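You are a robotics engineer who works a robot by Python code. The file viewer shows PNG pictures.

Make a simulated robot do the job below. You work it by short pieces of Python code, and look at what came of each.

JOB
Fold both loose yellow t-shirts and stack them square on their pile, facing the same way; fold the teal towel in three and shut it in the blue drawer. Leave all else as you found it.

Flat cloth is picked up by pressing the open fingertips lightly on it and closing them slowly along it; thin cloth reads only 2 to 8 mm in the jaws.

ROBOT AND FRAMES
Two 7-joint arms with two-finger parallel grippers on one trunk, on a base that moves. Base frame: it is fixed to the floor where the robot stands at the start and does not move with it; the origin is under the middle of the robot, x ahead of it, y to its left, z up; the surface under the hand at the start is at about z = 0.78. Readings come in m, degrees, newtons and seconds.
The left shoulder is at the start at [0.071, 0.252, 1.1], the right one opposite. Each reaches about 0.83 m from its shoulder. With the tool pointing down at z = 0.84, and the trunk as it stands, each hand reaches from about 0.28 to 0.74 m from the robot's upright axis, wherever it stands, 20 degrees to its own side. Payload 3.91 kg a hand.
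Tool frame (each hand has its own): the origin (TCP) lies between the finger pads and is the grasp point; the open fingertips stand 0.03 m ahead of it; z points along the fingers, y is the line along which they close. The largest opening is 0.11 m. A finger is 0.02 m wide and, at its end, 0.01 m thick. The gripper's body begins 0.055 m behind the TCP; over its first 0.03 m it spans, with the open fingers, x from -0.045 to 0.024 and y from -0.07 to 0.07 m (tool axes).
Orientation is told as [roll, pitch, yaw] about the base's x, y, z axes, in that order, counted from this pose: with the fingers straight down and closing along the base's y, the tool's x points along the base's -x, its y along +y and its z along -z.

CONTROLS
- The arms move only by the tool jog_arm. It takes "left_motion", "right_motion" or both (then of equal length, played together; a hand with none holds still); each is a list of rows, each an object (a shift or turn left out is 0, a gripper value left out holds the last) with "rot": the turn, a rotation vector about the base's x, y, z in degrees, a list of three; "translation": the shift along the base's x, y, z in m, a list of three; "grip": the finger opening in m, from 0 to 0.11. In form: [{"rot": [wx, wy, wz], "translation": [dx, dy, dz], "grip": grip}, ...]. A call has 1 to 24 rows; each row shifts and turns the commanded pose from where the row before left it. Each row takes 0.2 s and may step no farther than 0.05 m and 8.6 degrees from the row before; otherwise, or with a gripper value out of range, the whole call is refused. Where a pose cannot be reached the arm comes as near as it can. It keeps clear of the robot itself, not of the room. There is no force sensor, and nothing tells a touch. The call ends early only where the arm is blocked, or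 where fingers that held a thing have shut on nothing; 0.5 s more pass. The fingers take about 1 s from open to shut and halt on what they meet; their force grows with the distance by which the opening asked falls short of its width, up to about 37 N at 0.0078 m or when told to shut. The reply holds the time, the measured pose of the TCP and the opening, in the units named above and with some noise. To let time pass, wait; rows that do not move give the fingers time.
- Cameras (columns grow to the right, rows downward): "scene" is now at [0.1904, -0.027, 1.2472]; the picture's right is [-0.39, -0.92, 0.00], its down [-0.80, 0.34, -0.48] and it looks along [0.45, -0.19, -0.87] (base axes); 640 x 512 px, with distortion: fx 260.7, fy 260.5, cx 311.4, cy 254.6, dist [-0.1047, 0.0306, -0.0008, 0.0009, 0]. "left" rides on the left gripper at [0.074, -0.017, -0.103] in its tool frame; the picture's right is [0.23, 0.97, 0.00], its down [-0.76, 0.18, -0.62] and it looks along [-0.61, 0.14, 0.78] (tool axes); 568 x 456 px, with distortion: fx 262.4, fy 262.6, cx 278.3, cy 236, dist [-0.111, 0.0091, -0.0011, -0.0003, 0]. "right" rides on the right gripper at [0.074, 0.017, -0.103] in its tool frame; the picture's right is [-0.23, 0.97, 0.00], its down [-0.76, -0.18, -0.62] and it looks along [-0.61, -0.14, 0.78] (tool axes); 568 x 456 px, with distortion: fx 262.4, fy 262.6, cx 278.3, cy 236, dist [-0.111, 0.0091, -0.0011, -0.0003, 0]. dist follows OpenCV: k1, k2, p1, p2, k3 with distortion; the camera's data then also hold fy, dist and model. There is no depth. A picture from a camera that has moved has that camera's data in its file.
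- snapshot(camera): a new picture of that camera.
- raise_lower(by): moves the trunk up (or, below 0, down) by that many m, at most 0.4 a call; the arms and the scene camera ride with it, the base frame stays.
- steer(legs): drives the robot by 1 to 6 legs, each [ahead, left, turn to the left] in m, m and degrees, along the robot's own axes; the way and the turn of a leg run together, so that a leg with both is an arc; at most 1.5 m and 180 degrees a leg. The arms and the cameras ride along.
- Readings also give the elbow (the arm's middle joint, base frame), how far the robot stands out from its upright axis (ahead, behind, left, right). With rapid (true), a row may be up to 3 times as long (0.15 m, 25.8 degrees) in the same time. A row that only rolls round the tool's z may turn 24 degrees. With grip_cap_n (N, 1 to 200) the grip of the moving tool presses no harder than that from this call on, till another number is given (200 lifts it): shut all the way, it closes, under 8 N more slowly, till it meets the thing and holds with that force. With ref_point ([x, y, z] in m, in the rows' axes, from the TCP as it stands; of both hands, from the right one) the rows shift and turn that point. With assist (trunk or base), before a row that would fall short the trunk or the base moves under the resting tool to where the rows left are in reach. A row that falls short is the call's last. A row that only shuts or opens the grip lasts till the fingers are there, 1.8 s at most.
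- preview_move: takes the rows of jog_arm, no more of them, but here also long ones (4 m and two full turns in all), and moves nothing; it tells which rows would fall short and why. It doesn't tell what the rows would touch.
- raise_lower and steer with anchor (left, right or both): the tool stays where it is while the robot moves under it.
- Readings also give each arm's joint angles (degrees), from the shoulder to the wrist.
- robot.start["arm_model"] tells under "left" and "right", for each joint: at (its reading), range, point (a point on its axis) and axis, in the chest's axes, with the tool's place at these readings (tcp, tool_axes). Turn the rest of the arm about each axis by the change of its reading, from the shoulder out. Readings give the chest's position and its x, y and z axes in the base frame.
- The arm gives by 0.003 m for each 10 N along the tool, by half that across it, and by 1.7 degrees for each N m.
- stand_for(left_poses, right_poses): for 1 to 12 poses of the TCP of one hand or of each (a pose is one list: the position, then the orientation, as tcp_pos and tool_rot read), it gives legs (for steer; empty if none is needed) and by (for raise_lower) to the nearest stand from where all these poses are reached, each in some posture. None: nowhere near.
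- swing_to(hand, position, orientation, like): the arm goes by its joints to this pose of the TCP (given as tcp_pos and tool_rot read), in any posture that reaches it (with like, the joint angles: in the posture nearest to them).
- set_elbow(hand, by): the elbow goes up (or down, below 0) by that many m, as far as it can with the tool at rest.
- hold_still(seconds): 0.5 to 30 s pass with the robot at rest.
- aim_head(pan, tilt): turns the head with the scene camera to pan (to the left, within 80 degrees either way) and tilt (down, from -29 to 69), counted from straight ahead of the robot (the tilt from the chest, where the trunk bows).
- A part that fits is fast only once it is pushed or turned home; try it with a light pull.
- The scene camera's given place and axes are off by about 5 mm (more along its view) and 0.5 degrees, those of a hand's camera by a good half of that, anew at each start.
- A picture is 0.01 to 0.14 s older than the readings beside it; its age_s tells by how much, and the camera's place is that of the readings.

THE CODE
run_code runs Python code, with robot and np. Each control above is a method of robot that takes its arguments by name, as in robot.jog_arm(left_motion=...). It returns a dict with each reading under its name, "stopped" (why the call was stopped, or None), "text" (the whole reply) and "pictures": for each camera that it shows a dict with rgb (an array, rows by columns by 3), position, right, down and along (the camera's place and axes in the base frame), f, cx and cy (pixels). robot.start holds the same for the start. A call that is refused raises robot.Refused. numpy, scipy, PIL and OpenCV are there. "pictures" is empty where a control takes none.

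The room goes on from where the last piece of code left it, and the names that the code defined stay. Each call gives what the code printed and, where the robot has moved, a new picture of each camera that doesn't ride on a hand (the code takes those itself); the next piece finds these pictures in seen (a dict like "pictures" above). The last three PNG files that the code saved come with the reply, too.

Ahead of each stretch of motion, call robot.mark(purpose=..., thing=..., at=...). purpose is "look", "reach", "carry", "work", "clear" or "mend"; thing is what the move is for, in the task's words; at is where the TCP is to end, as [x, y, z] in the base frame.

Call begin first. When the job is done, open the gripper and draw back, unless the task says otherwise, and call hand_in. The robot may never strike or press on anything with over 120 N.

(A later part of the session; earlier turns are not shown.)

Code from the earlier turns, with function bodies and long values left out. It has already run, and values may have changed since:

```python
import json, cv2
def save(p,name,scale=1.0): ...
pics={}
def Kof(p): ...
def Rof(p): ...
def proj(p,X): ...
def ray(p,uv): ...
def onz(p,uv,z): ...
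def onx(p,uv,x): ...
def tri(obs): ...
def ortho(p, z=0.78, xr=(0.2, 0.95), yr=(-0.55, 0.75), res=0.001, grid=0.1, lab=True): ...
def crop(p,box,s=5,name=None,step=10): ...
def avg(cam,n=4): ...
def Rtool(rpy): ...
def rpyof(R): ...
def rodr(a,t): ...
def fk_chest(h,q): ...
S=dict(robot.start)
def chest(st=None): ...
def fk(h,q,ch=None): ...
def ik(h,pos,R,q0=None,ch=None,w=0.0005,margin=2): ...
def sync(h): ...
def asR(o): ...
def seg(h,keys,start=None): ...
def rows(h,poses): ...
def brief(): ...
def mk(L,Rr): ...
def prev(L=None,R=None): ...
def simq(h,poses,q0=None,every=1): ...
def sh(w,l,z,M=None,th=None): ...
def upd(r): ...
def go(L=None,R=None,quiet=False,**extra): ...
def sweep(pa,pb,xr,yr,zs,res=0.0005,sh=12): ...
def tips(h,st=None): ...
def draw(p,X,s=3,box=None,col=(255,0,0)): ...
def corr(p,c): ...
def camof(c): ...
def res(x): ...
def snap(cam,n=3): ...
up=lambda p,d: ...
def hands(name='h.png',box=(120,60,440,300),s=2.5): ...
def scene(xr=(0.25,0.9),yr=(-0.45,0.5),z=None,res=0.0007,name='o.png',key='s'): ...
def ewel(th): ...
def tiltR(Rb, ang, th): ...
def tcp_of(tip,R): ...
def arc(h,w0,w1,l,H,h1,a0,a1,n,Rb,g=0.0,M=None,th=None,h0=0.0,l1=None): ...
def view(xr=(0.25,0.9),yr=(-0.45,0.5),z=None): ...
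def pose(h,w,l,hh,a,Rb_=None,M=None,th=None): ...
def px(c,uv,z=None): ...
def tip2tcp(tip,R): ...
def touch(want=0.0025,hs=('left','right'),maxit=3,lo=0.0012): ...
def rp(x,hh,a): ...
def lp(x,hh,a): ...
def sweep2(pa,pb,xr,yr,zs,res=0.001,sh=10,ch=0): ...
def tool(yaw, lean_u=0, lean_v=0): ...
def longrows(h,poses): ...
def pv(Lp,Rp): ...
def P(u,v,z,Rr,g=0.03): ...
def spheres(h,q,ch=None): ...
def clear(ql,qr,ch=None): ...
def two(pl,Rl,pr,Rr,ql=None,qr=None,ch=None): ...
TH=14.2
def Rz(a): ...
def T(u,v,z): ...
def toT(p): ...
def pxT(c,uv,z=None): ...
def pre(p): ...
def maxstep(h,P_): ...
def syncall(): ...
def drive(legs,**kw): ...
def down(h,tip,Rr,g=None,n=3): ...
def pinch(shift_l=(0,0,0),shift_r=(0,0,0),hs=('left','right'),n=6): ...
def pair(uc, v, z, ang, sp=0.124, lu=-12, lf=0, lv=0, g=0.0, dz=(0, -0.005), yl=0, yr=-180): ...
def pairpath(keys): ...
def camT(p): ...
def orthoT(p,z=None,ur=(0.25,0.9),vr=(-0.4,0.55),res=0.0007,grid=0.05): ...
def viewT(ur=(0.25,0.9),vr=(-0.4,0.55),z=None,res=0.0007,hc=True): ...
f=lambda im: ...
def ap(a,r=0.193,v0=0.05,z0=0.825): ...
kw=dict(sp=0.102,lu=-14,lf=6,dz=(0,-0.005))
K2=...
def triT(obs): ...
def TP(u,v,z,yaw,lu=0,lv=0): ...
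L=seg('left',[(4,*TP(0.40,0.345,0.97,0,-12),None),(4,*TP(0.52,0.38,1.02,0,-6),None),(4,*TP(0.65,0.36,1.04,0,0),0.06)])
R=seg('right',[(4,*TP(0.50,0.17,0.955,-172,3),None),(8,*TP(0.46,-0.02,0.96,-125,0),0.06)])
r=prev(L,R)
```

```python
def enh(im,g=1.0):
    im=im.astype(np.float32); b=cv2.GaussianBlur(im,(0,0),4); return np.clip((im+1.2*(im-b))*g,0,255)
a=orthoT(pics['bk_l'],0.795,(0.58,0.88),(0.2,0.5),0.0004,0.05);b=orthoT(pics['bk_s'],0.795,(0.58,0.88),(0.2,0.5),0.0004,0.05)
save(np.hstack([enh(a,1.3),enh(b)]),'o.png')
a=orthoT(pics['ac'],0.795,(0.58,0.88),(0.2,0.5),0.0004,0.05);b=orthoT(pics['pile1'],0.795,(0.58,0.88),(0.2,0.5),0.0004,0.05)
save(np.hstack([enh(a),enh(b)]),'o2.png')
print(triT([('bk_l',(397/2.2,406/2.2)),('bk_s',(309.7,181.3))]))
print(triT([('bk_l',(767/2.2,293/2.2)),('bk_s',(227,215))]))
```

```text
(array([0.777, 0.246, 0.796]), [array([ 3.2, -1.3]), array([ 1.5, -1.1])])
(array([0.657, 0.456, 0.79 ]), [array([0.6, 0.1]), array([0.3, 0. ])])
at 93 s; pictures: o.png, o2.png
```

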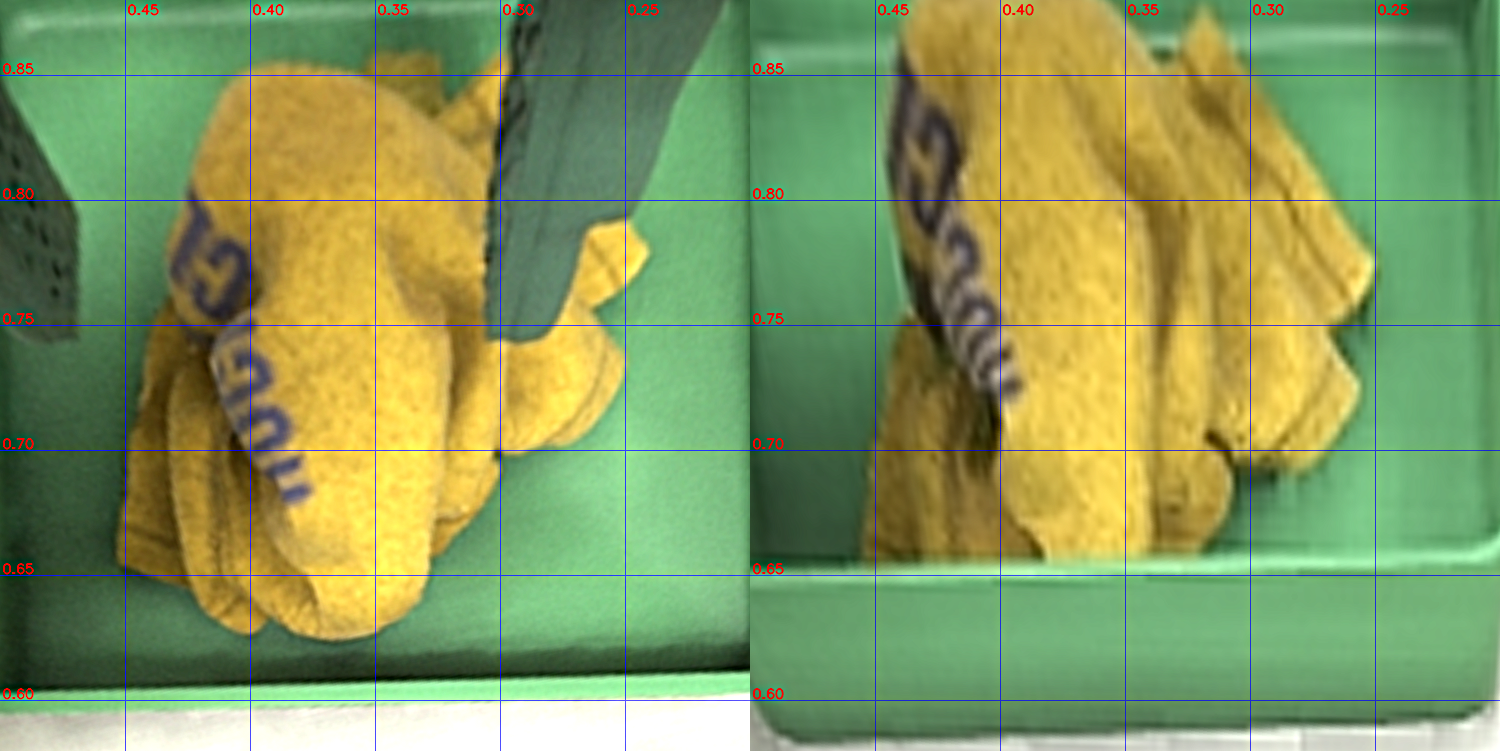

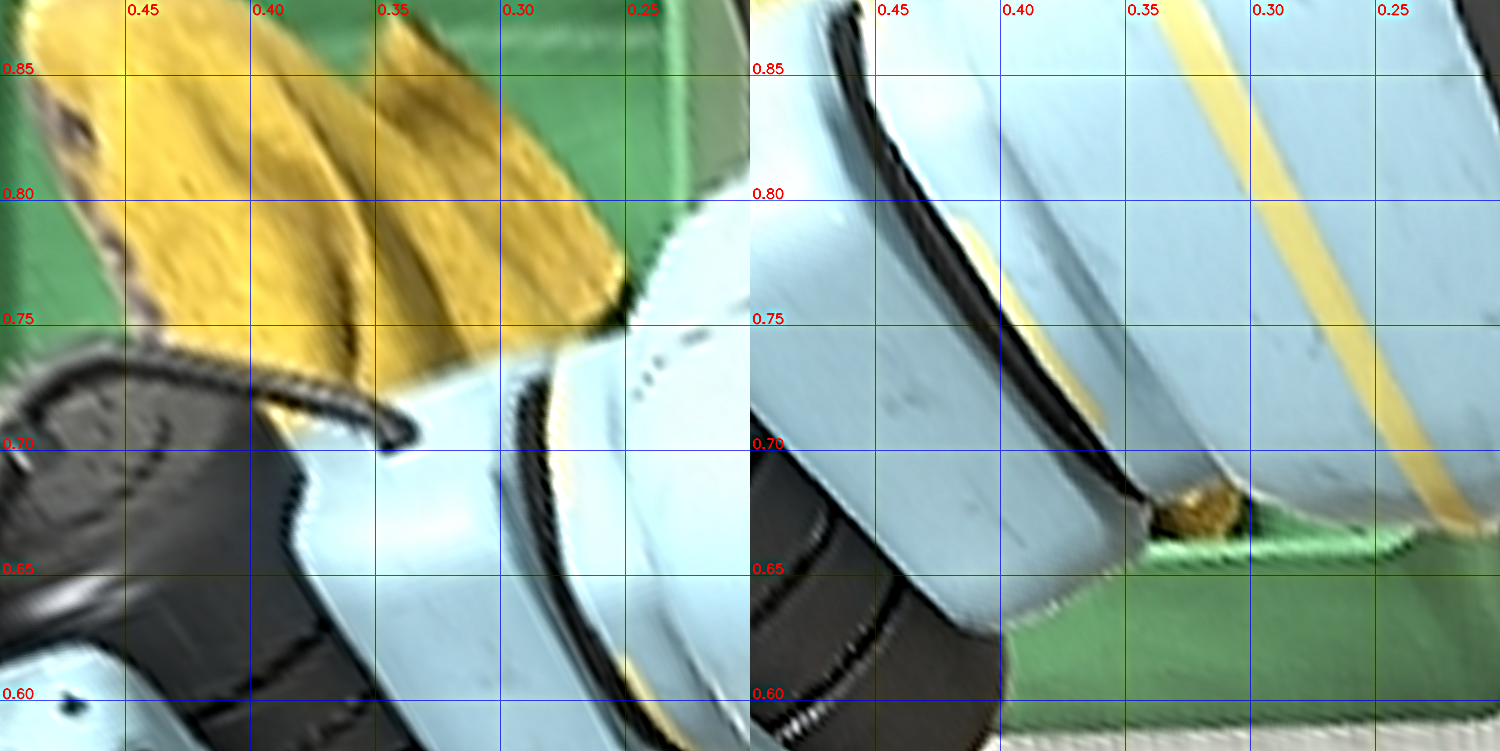

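```python
print('base in table axes',toT([*S['robot x, y, heading'][:2],0]))
L=seg('left',[(9,*TP(0.46,0.55,1.02,0,-10),0.06)])
R=seg('right',[(3,*TP(0.50,0.02,0.975,-118,0),None),(8,*TP(0.648,0.245,0.965,-98,0),0.042)])
r=prev(L,R);print(maxstep('left',L),maxstep('right',R))
if 'every row' in r['text']:
    robot.mark(purpose="reach",thing="cuff of the crumpled yellow t-shirt in the basket",at=list(T(0.68,0.443,0.82)))
    go(L,R,quiet=True); drive([[0.03,0.195,0]])
    pics['bk_r']=snap('right',5);pics['s']=snap('scene',5)
    save(enh(pics['bk_r']['rgb'][:340]),'h.png',2.2)
    save(enh(orthoT(pics['bk_r'],0.792,(0.58,0.88),(0.25,0.55),0.0003,0.02)),'o.png')
```

```text
base in table axes [0.01497579 0.25852548 0.        ]
preview: every row is in reach
(np.float64(0.03), np.float64(1.1)) (np.float64(0.034), np.float64(2.5))
STOPPED stopped in leg 1: the robot was blocked (the scanner: something stands in the base's way); the commanded pose is now the measured one
left [0.2941, 0.8302, 1.0202] [-0.1, -10.1, 14.1] grip 0.0595 err mm [0. 0. 0.] deg 0.0 q [121.9, 64.2, -71.8, 123.6, 93.2, -101.0, 59.6]
right [0.5516, 0.58, 0.9649] [0.1, -0.1, -84.0] grip 0.0422 err mm [0. 0. 0.] deg 0.0 q [127.4, -1.7, -95.0, 45.4, -81.1, 91.7, -35.3]
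t 102.2 chest [-0.0118, 0.4508, 1.1101] [0.8433, 0.2065, -0.4963] base [-0.067, 0.4373, 13.8] out [0.69, 0.3, 0.61, 0.31]
at 102 s; pictures: scene, h.png, o.png
```

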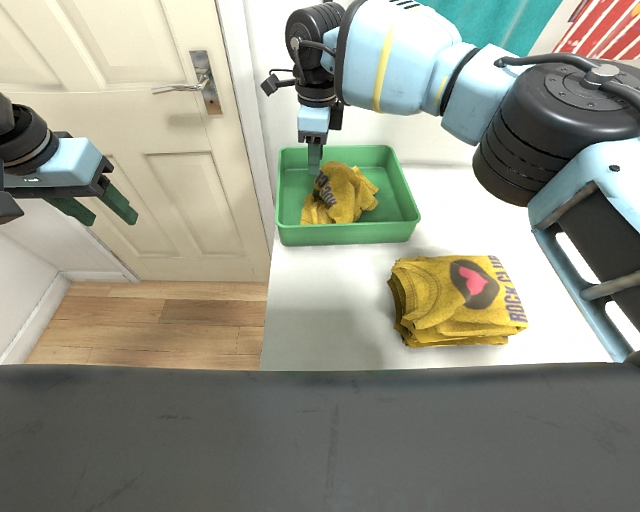

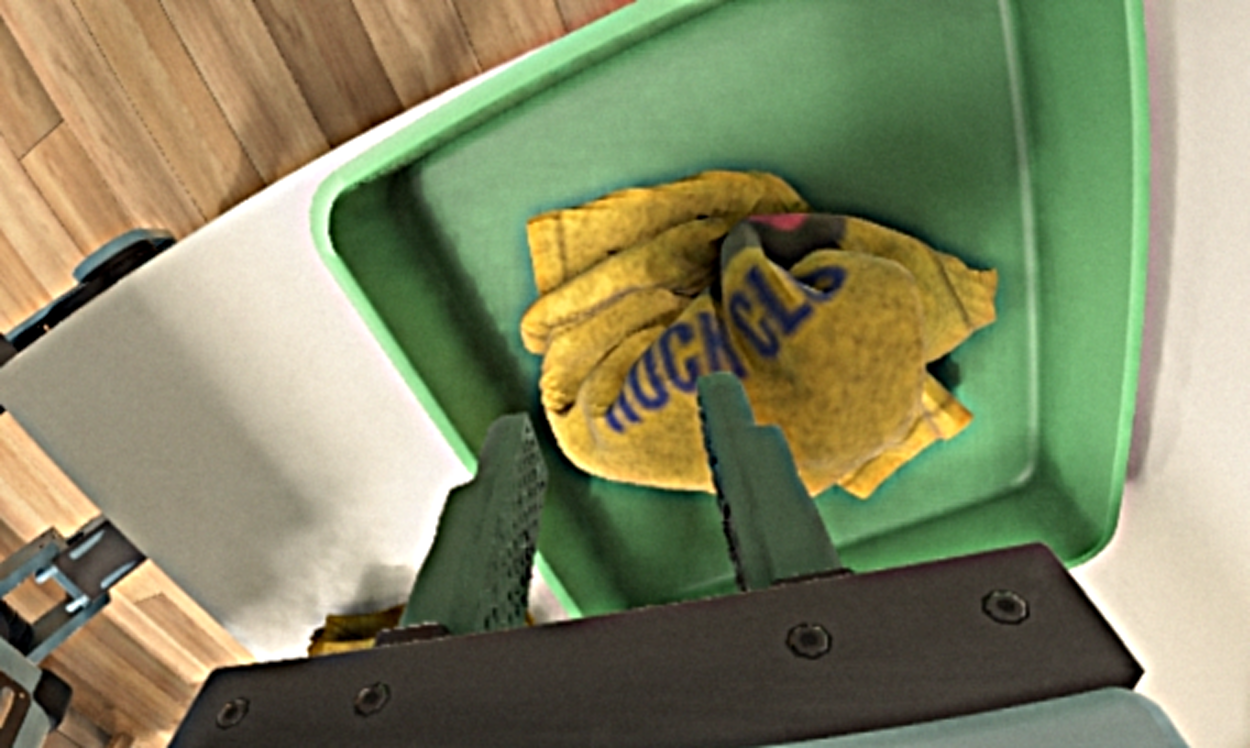

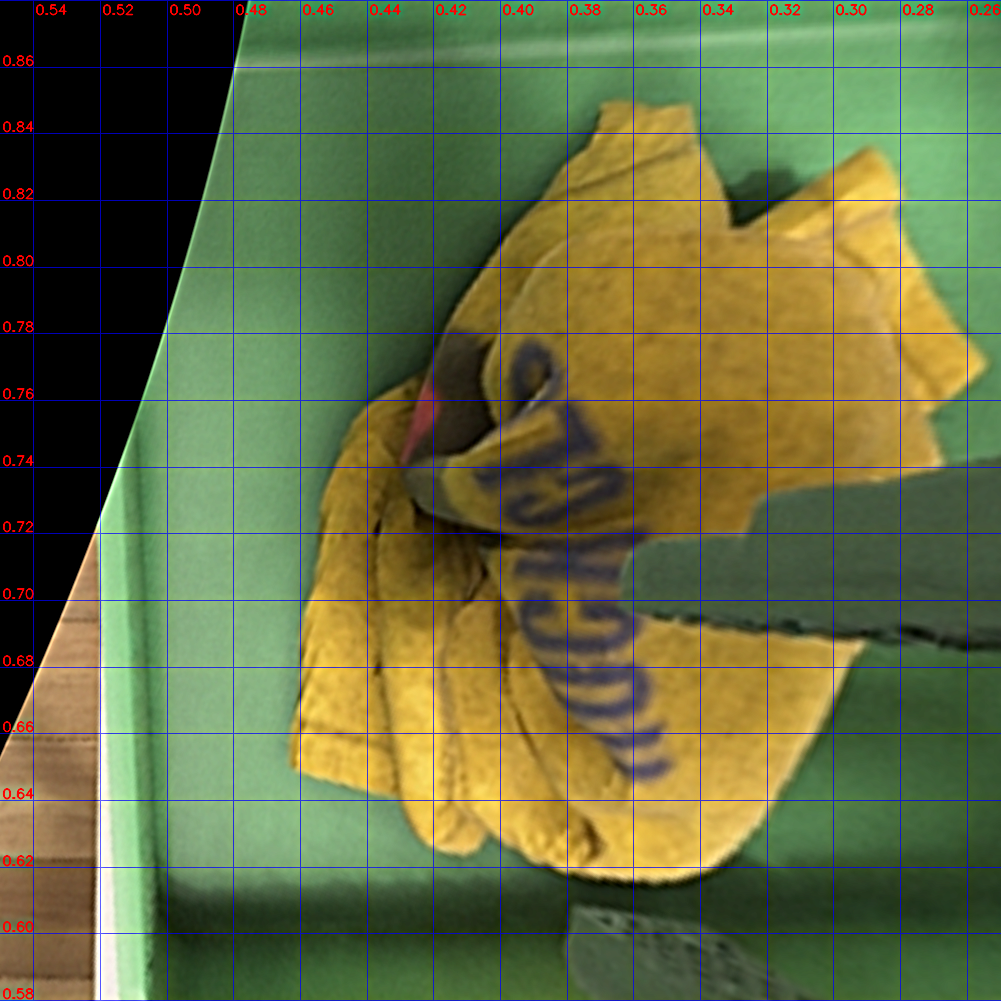

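```python
print('base in table axes',toT([*S['robot x, y, heading'][:2],0]))
print(triT([('bk_r',(526/2.2,217/2.2)),('bk_l',(767/2.2,293/2.2)),('bk_s',(227,215))]))
print(triT([('bk_r',(526/2.2,217/2.2)),('bk_l',(767/2.2,293/2.2))]))
print('text C',triT([('bk_r',(760/2.2,335/2.2)),('bk_l',(650/2.2,440/2.2))]))
Rr=Rz(TH)@tool(-96,0,-4); tr_=T(0.673,0.449,0.7855)
R=seg('right',[(3,tcp_of(up(tr_,0.06),Rr),Rr,0.038)]); R=R+seg('right',[(2,tcp_of(up(tr_,0.02),Rr),None,None),(1,tcp_of(up(tr_,0.01),Rr),None,None),(2,tcp_of(up(tr_,0.002),Rr),None,None)],start=R[-1])
prev(None,R);simq('right',R,every=4)
```

```text
base in table axes [0.04232008 0.44037405 0.        ]
(array([0.654, 0.459, 0.791]), [array([6. , 3.8]), array([ 3.1, -1.2]), array([-0.9,  0.5])])
(array([0.654, 0.46 , 0.788]), [array([5.2, 2. ]), array([ 3.7, -2. ])])
text C (array([0.729, 0.402, 0.859]), [array([4.9, 1.8]), array([ 2.4, -2.5])])
preview: every row is in reach
0 [0.549 0.586 0.935] [ -0.   1. -83.] [125.  -1. -95.  47. -82.  88. -35.] 0.0 0.0
4 [0.543 0.598 0.835] [ -0.   4. -82.] [115.  -3. -98.  45. -85.  78. -37.] 0.0 0.0
7 [0.543 0.598 0.817] [ -0.   4. -82.] [114.  -3. -98.  43. -86.  77. -38.] 0.0 0.0
at 102 s; pictures: scene
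```

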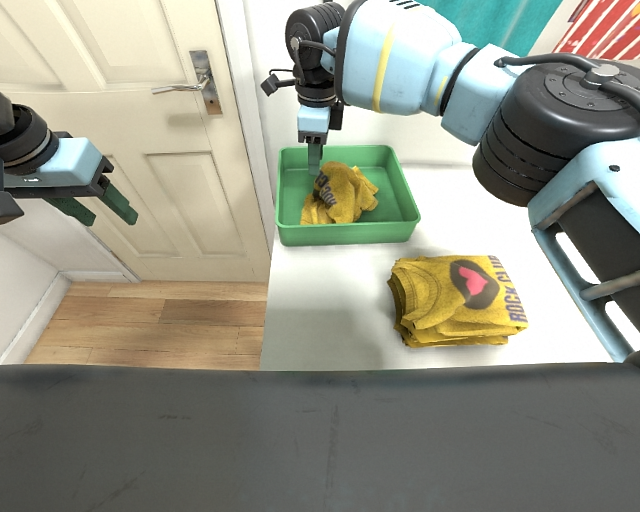

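```python
go(None,R[:5])
pics['r']=snap('right',4)
save(enh(pics['r']['rgb'][:300,100:460]),'h.png',3)
print(triT([('r',(0,0)),('bk_r',(526/2.2,217/2.2))])[0])
im=enh(orthoT(pics['r'],0.787,(0.62,0.76),(0.39,0.51),0.0002,0.01)); save(im,'o.png')
```

```text
left [0.2942, 0.8303, 1.0202] [-0.1, -10.1, 14.1] grip 0.0595 err mm [0.1 0.1 0. ] deg 0.0 q [121.9, 64.2, -71.8, 123.6, 93.2, -101.0, 59.6]
right [0.5429, 0.5986, 0.8352] [-0.6, 3.8, -81.7] grip 0.0391 err mm [ 0.1  0.3 -0.2] deg 0.3 q [115.0, -3.1, -97.4, 44.1, -85.3, 78.9, -37.7]
t 103.6 chest [-0.0117, 0.4509, 1.1101] [0.8432, 0.2064, -0.4963] base [-0.067, 0.4373, 13.8] out [0.69, 0.3, 0.61, 0.31]
[0.693 0.494 0.952]
at 104 s; pictures: scene, h.png, o.png
```

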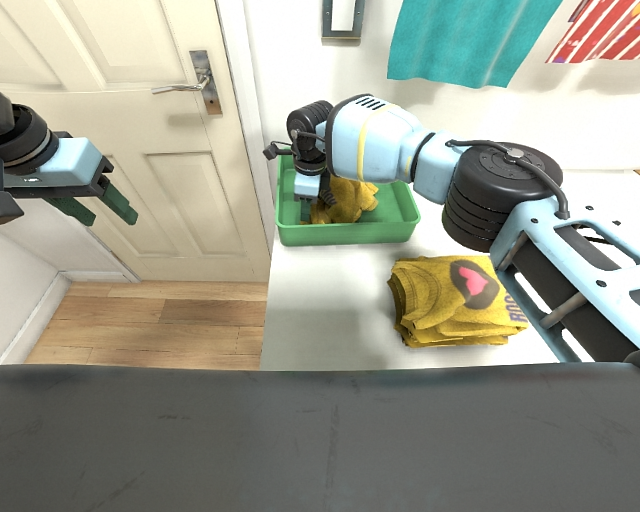

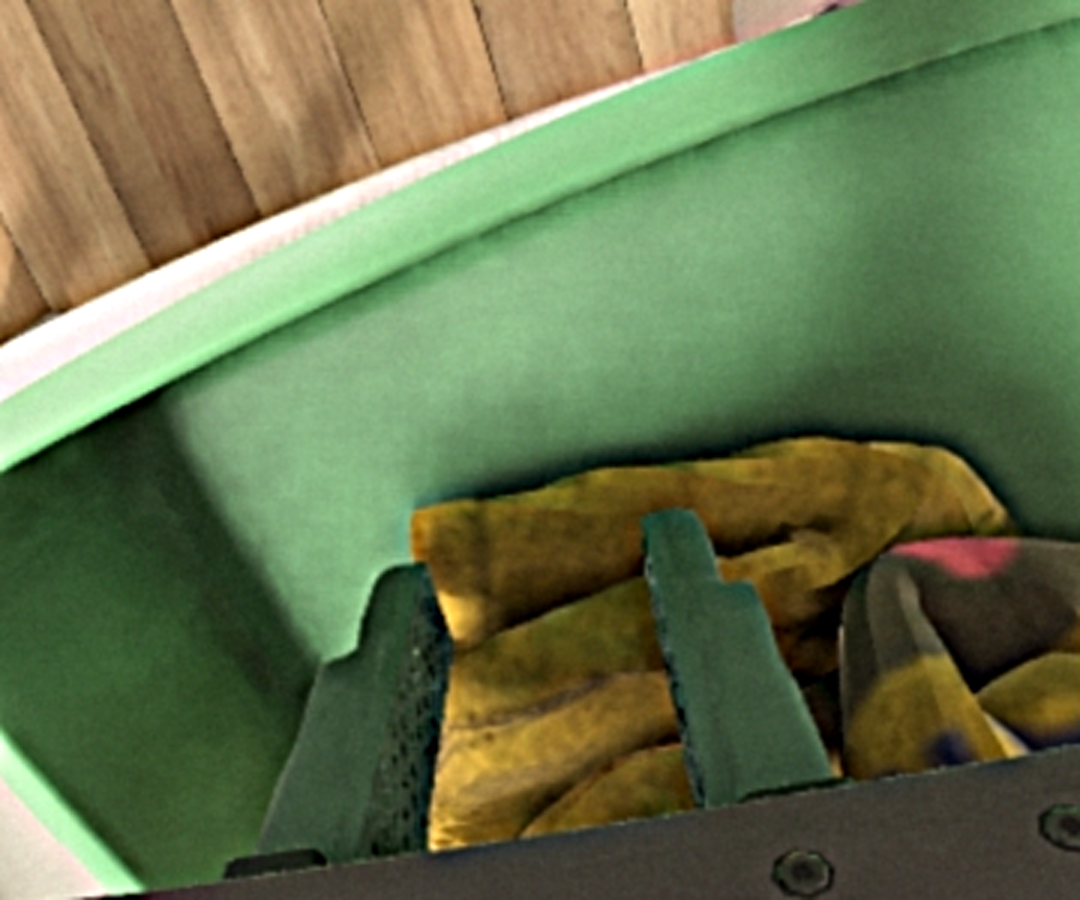

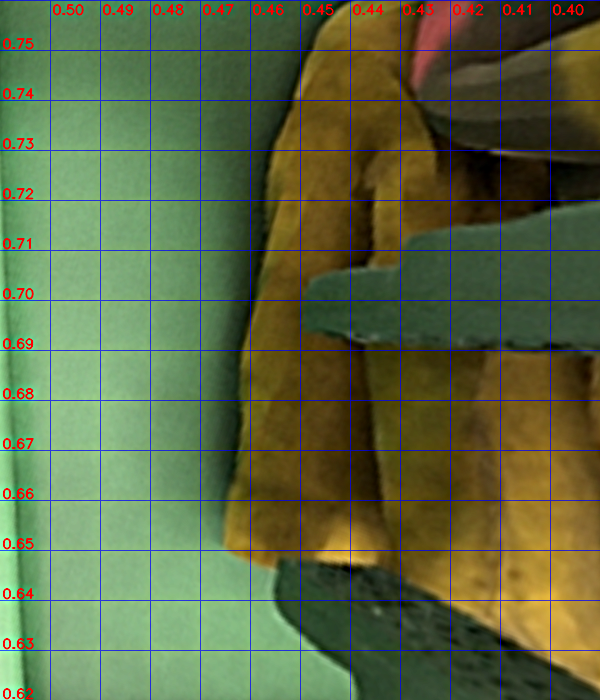

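```python
tr_=T(0.675,0.4535,0.784)
go(None,seg('right',[(1,tcp_of(up(tr_,0.011),Rr),None,None),(3,tcp_of(tr_,Rr),None,None)]),quiet=True); touch(hs=('right',))
pics['r']=snap('right',3); a=enh(pics['r']['rgb'][100:300,150:420],1.3)
pinch(hs=('right',))
pics['r']=snap('right',3); save(np.hstack([a,enh(pics['r']['rgb'][100:300,150:420],1.3)]),'h.png',2.8)
```

```text
left [0.2938, 0.8302, 1.0204] [-0.1, -10.2, 14.1] grip 0.0595 err mm [-0.3  0.   0.2] deg 0.1 q [121.9, 64.2, -71.8, 123.6, 93.2, -101.0, 59.6]
right [0.5443, 0.6035, 0.8137] [-0.6, 3.9, -81.7] grip 0.0362 err mm [0.7 0.3 2.5] deg 0.2 q [112.6, -5.6, -97.9, 39.1, -85.9, 77.4, -40.1]
t 105.6 chest [-0.0122, 0.4507, 1.1102] [0.8435, 0.2065, -0.4959] base [-0.067, 0.4373, 13.8] out [0.69, 0.3, 0.61, 0.31]
left [0.2937, 0.8302, 1.0204] [-0.1, -10.2, 14.1] grip 0.0595 err mm [-0.4  0.   0.2] deg 0.1 q [121.9, 64.2, -71.8, 123.6, 93.2, -101.0, 59.6]
right [0.5439, 0.6034, 0.8137] [-0.4, 4.2, -81.7] grip 0.0048 err mm [0.3 0.2 3.1] deg 0.2 q [112.7, -5.1, -97.8, 40.1, -86.0, 77.0, -39.6]
t 113.6 chest [-0.0122, 0.4507, 1.1101] [0.8435, 0.2065, -0.4959] base [-0.067, 0.4373, 13.8] out [0.69, 0.3, 0.61, 0.31]
at 114 s; pictures: scene, h.png
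```

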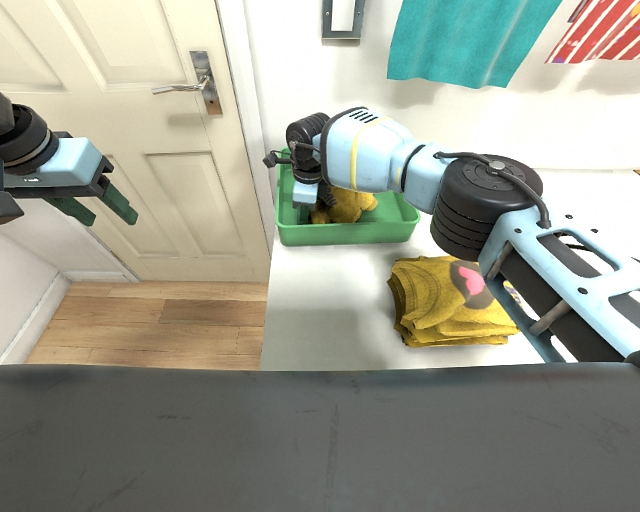

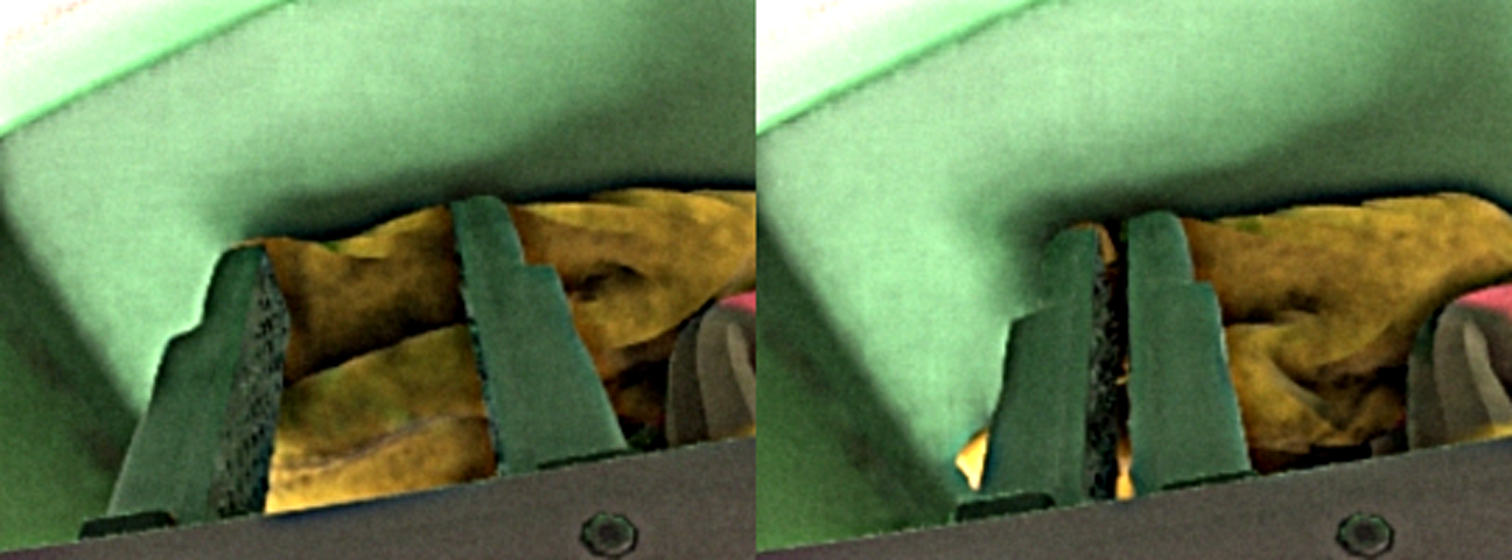

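```python
def TT(u,v,z,yaw,lu=0,lv=0):
    Rr=Rz(TH)@tool(yaw,lu,lv); return tcp_of(T(u,v,z),Rr),Rr
R1=seg('right',[(2,*TT(0.674,0.45,0.83,-96,0,-4),None),(4,*TT(0.665,0.41,0.96,-118,-8,-4),None),(6,*TT(0.655,0.38,1.12,-160,-25,-4),None),(6,*TT(0.645,0.37,1.28,-202,-44,-4),None),(6,*TT(0.62,0.36,1.42,-245,-60,-4),None)])
print(maxstep('right',R1)); q=simq('right',R1,every=3); prev(None,R1)
for yaw,lu,lv in ((-270,-60,0),(-270,-60,-20),(-270,-45,0),(-270,-30,0),(-270,0,0)):
  for u,z in ((0.52,1.42),(0.72,1.25),(0.55,1.0),(0.42,0.9)):
    p,Rr=TT(u,0.44-0.17,z,yaw,lu,lv); o=ik('right',p,Rr,q); print(yaw,lu,lv,u,z,o[0].round(0),round(o[1],3))
```

```text
(np.float64(0.034), np.float64(7.7))
0 [0.544 0.601 0.835] [ -0.   4. -82.] [115.  -4. -97.  43. -85.  79. -38.] 0.0 0.0
3 [0.542 0.579 0.925] [  3.   5. -93.] [124.   5. -95.  60. -85.  82. -19.] 0.0 0.0
6 [0.539 0.552 1.016] [   6.   10. -111.] [133.  13. -93.  71. -85.  84.   4.] 0.0 0.0
9 [0.533 0.535 1.095] [   7.   19. -131.] [141.  17. -91.  78. -86.  85.  28.] 0.0 0.0
12 [0.527 0.522 1.173] [   2.   28. -153.] [148.  19. -89.  81. -88.  87.  50.] 0.0 0.0
15 [0.52  0.515 1.25 ] [ -13.   36. -179.] [155.  20. -87.  81. -90.  87.  71.] 0.0 0.0
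18 [0.51  0.508 1.324] [-32.  36. 153.] [161.  19. -86.  78. -94.  88.  91.] 0.0 0.0
21 [0.497 0.499 1.39 ] [-50.  27. 129.] [166.  18. -84.  75. -97.  88. 110.] 0.0 0.0
23 [0.488 0.494 1.435] [-58.  18. 117.] [ 168.   16.  -80.   70. -101.   90.  122.] 0.0 0.0
preview: every row is in reach
-270 -60 0 0.52 1.42 [ 168.   32.  -68.   92. -100.  105.  147.] 0.0
-270 -60 0 0.72 1.25 [ 149.   33.  -86.   90. -116.   77.  149.] 0.0
-270 -60 0 0.55 1.0 [ 103.   44.  -70.  142. -152.  102.  170.] 0.005
-270 -60 0 0.42 0.9 [  86.   35.  -75.  142. -162.  113.  170.] 0.087
-270 -60 -20 0.52 1.42 [168.  38. -69.  95. -94.  95. 163.] 0.0
-270 -60 -20 0.72 1.25 [ 144.   38.  -80.   92. -114.   70.  160.] 0.0
-270 -60 -20 0.55 1.0 [  82.   44.  -46.  142. -152.   92.  170.] 0.014
-270 -60 -20 0.42 0.9 [  -8.  -21.   -8.  142. -162.   32.   72.] 0.082
-270 -45 0 0.52 1.42 [168.  26. -67.  77. -93. 113. 141.] 0.003
-270 -45 0 0.72 1.25 [ 151.   26.  -85.   73. -101.   85.  137.] 0.0
-270 -45 0 0.55 1.0 [ 111.   44.  -69.  136. -129.  101.  170.] 0.0
-270 -45 0 0.42 0.9 [  87.   38.  -66.  142. -141.  113.  170.] 0.067
-270 -30 0 0.52 1.42 [168.  24. -70.  67. -84. 113. 138.] 0.019
-270 -30 0 0.72 1.25 [151.  15. -83.  49. -94.  97. 123.] 0.0
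-270 -30 0 0.55 1.0 [ 133.   45.  -88.  125. -105.   89.  170.] 0.0
-270 -30 0 0.42 0.9 [  88.   40.  -58.  142. -122.  113.  170.] 0.036
-270 0 0 0.52 1.42 [168.  22. -80.  55. -62. 113. 139.] 0.054
-270 0 0 0.72 1.25 [152.  -2. -83.  11. -90. 112. 104.] 0.041
-270 0 0 0.55 1.0 [140.  36. -96. 100. -73.  93. 152.] 0.0
-270 0 0 0.42 0.9 [ 158.   37. -129.  132.  -74.   61.  170.] 0.0
at 114 s; pictures: scene
```

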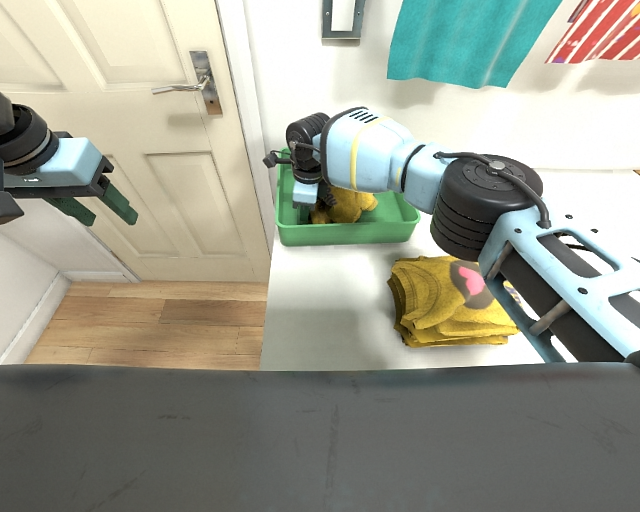

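```python
robot.mark(purpose="carry",thing="second yellow t-shirt out of the basket to the free table",at=list(T(0.55,-0.27,1.42)))
R1=seg('right',[(2,*TT(0.674,0.45,0.83,-96,0,-4),None),(4,*TT(0.665,0.41,0.96,-118,-8,-4),None),(6,*TT(0.655,0.38,1.12,-160,-25,-4),None),(6,*TT(0.645,0.37,1.28,-202,-44,-4),None),(6,*TT(0.60,0.36,1.42,-240,-60,-4),None)])
go(None,R1)
upd(robot.aim_head(pan=0,tilt=25))
def raw(s=1.6):
    pics['s']=snap('scene',3); save(enh(pics['s']['rgb']),'s.png',2)
raw()
```

```text
left [0.294, 0.8303, 1.0202] [-0.1, -10.1, 14.1] grip 0.0595 err mm [-0.1  0.1  0. ] deg 0.0 q [121.8, 64.2, -71.8, 123.6, 93.2, -101.0, 59.6]
right [0.4683, 0.489, 1.4336] [-57.7, 21.7, 119.6] grip 0.0041 err mm [-0.1  0.2 -1.4] deg 0.3 q [164.2, 16.2, -71.8, 74.9, -107.0, 96.9, 118.5]
t 118.9 chest [-0.0119, 0.4509, 1.1102] [0.8433, 0.2065, -0.4961] base [-0.067, 0.4373, 13.8] out [0.56, 0.3, 0.61, 0.4]
at 120 s; pictures: scene, s.png
```

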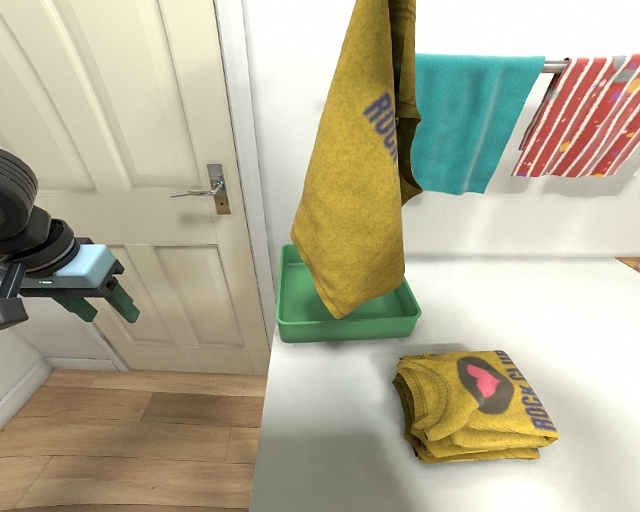

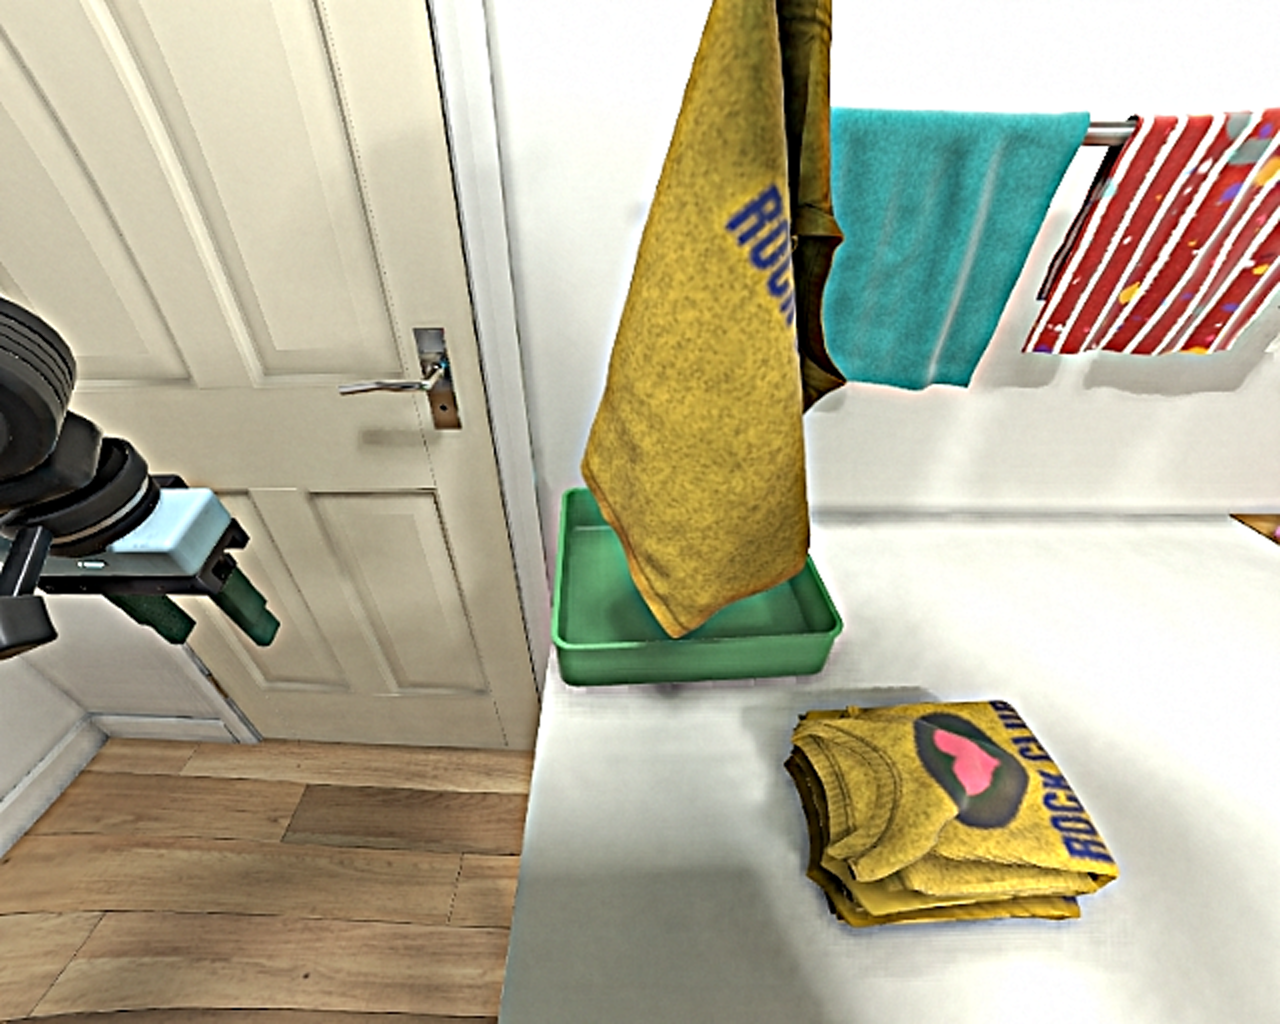

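```python
pics['hang1']=pics['s']
print(toT(onx(camT(pics['s']),(338,318),0.55)[0]@Rz(TH).T) , [onx(camT(pics['s']),(338,318),x)[0].round(3) for x in (0.52,0.58,0.64)])
drive([[-0.03,-0.62,0]])
raw(); pics['hang2']=pics['s']; pics['l']=snap('left'); pics['r']=snap('right')
save(np.hstack([pics['l']['rgb'],pics['r']['rgb']]),'h.png',1.4)
```

```text
[0.55       0.38669949 0.91993953] [array([0.52 , 0.392, 0.956]), array([0.58 , 0.382, 0.883]), array([0.64 , 0.372, 0.81 ])]
left [0.4158, 0.2088, 1.0197] [-0.1, -10.1, 13.9] grip 0.0595 err mm [0. 0. 0.] deg 0.0 q [121.8, 64.2, -71.8, 123.6, 93.2, -101.0, 59.6]
right [0.5894, -0.1335, 1.4338] [-57.6, 21.8, 119.4] grip 0.0041 err mm [0. 0. 0.] deg 0.0 q [164.2, 16.2, -71.8, 74.7, -107.0, 96.9, 118.2]
t 126.7 chest [0.1084, -0.1694, 1.11] [0.8441, 0.2025, -0.4966] base [0.0569, -0.1817, 13.4] out [0.56, 0.3, 0.61, 0.4]
at 128 s; pictures: scene, s.png, h.png
```

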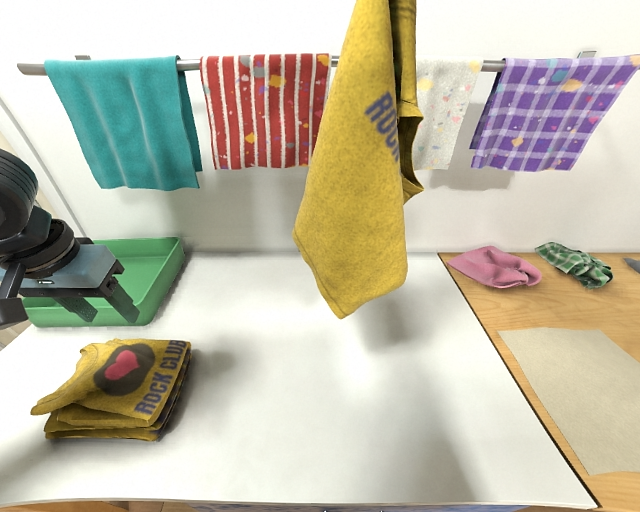

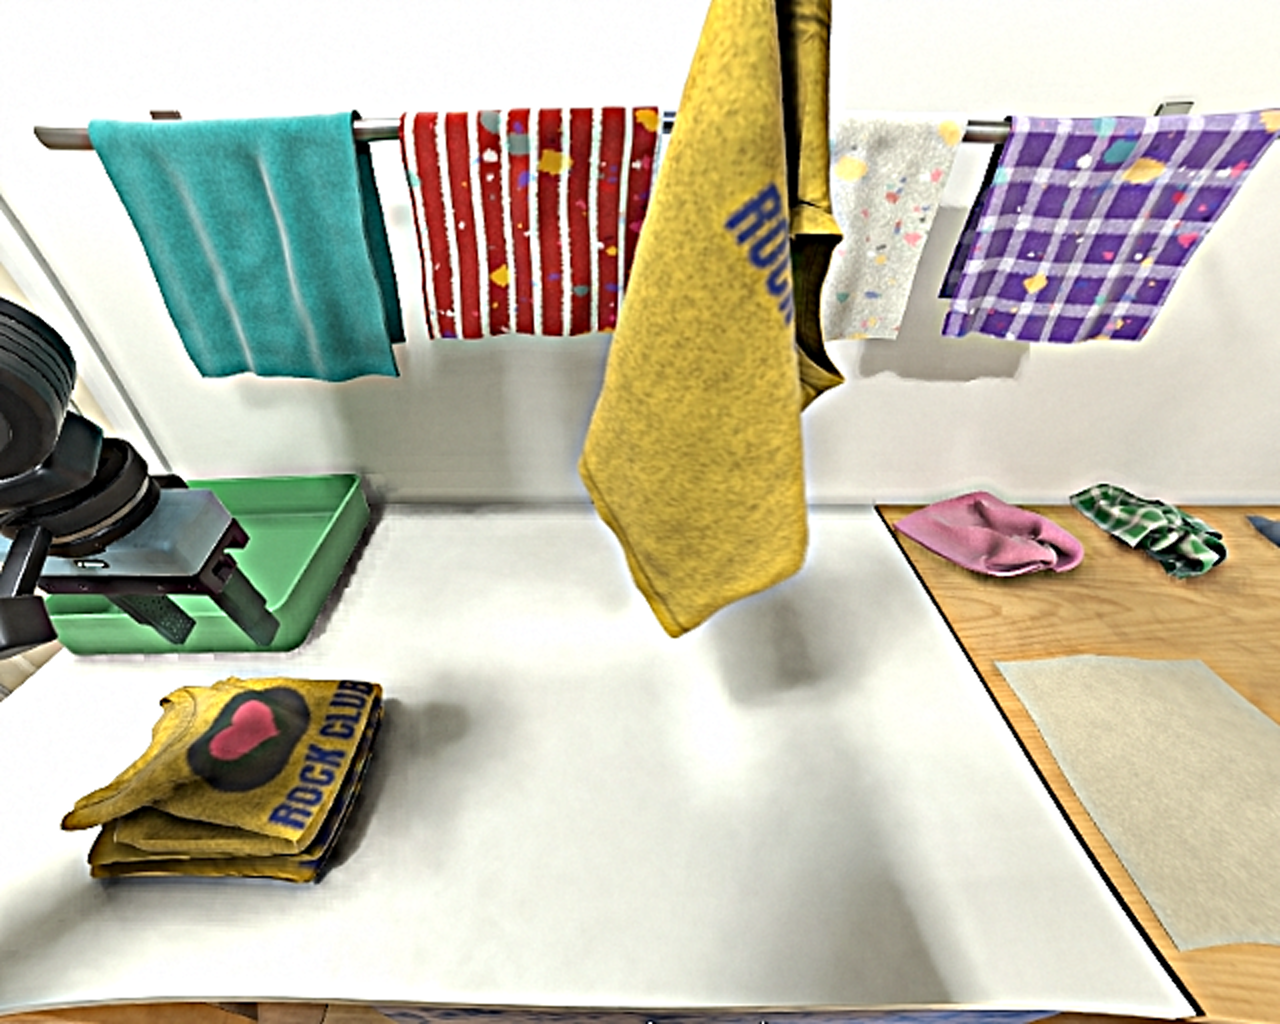

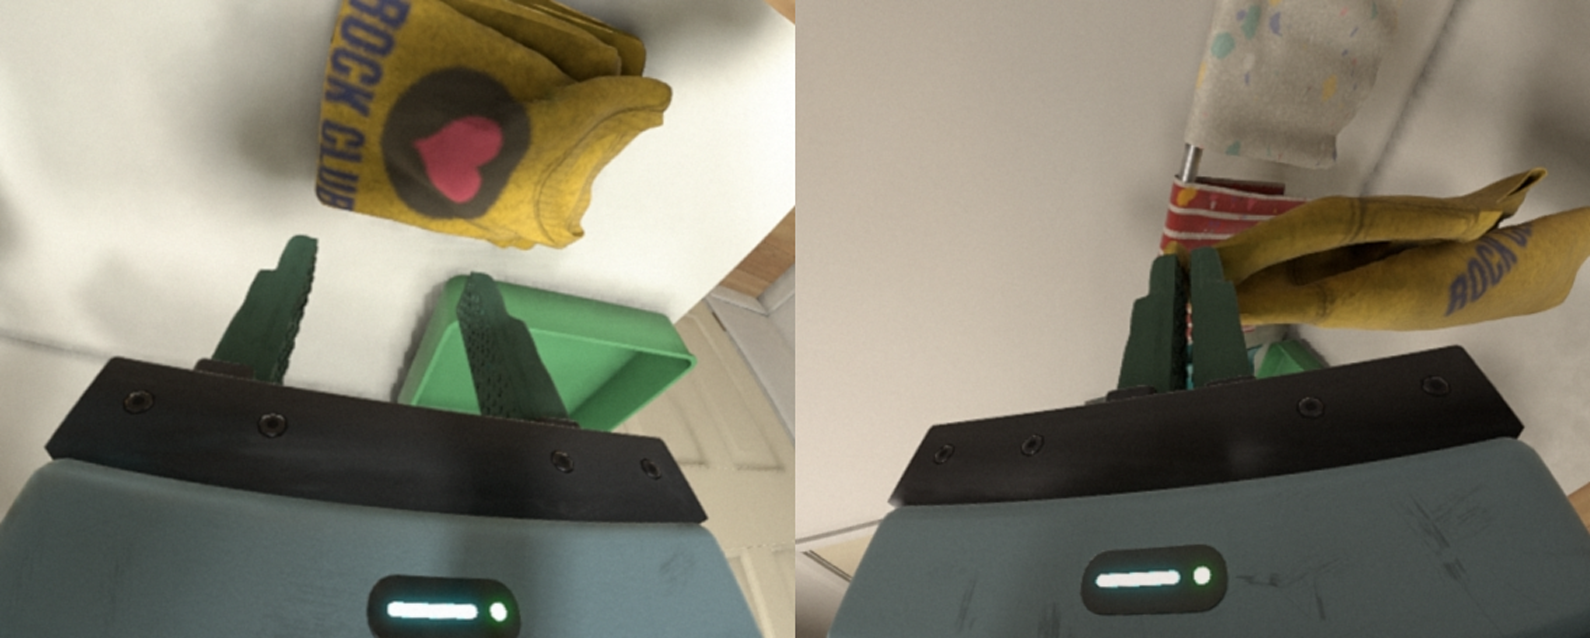

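```python
def tipT(h): return toT(np.array(S[h+'_tcp_pos'])+0.03*Rtool(S[h+'_tool_rot'])[:,2])
g=tipT('right');print('grip',g)
cT=camT(pics['s'])
for x in (0.50,0.53,0.56,0.59,0.62,0.65):
    X=onx(cT,(291,233),x)[0];Y=onx(cT,(338,318),x)[0];print(X.round(3),np.linalg.norm(X-g).round(3),Y.round(3),np.linalg.norm(Y-g).round(3))
print(toT(S['left_tcp_pos']))
L=seg('left',[(7,*TT(0.50,0.03,1.03,-45,-10,35),0.07),(8,*TT(0.575,-0.045,1.09,-90,0,78),0.07)])
print(maxstep('left',L));simq('left',L,every=4);prev(L)
save(np.hstack([orthoT(pics[k],0.84,(0.33,0.56),(0.02,0.32),0.0005) for k in ('st1_s','l','s')]),'o.png',0.85)
```

```text
grip [ 0.56465145 -0.27312474  1.41887477]
[ 0.5   -0.173  1.105] 0.335 [ 0.5   -0.244  0.936] 0.488
[ 0.53  -0.171  1.087] 0.349 [ 0.53  -0.249  0.9  ] 0.521
[ 0.56  -0.169  1.068] 0.366 [ 0.56  -0.254  0.863] 0.556
[ 0.59  -0.167  1.049] 0.385 [ 0.59  -0.259  0.827] 0.593
[ 0.62  -0.164  1.031] 0.407 [ 0.62  -0.264  0.79 ] 0.631
[ 0.65  -0.162  1.012] 0.43 [ 0.65  -0.27   0.754] 0.671
[0.45431556 0.10042138 1.0197    ]
(np.float64(0.014), np.float64(7.4))
0 [0.423 0.203 1.025] [ -4. -12.   9.] [121.  65. -70. 123.  94. -97.  53.] 0.0 0.0
4 [0.453 0.179 1.044] [-16. -23. -12.] [116.  67. -65. 118. 103. -82.  24.] 0.0 0.0
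8 [0.491 0.157 1.065] [-23. -43. -29.] [108.  64. -59. 109. 115. -70.  -7.] 0.0 0.0
12 [0.538 0.136 1.086] [-19. -67. -49.] [ 98.  55. -50.  97. 129. -65. -41.] 0.0 0.0
14 [0.561 0.126 1.096] [ -0. -78. -76.] [ 95.  47. -45.  87. 136. -69. -58.] 0.0 0.0
preview: every row is in reach
at 129 s; pictures: scene, o.png
```

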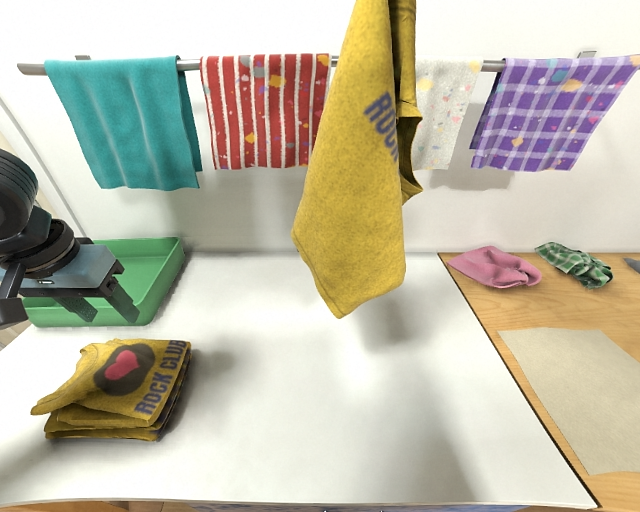

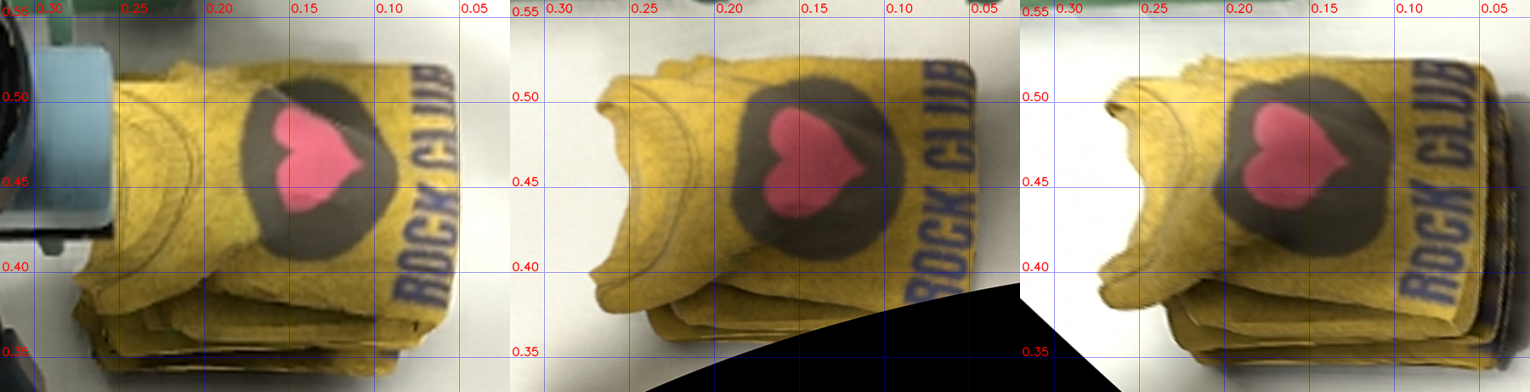

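```python
L=seg('left',[(7,*TT(0.48,0.02,1.03,-45,-10,35),0.07),(8,*TT(0.535,-0.09,1.088,-90,0,80),0.07)])
r=prev(L)
if 'every row' in r['text']:
    robot.mark(purpose="reach",thing="hem corner of the hanging yellow t-shirt",at=list(T(0.54,-0.17,1.09)))
    go(L); raw(); pics['l']=snap('left'); save(enh(pics['l']['rgb']),'h.png',2)
```

```text
preview: every row is in reach
left [0.5338, 0.072, 1.094] [0.8, -80.2, -76.5] grip 0.0684 err mm [ 0.3 -0.6  0.8] deg 0.3 q [92.2, 49.0, -46.7, 100.3, 135.0, -57.5, -53.7]
right [0.5885, -0.1338, 1.4342] [-57.7, 21.8, 119.4] grip 0.0041 err mm [-0.9 -0.3  0.4] deg 0.1 q [164.3, 16.2, -71.8, 74.7, -107.0, 96.9, 118.2]
t 132.2 chest [0.1079, -0.1698, 1.11] [0.8442, 0.2027, -0.4963] base [0.0569, -0.1819, 13.4] out [0.58, 0.3, 0.57, 0.4]
at 133 s; pictures: scene, s.png, h.png
```

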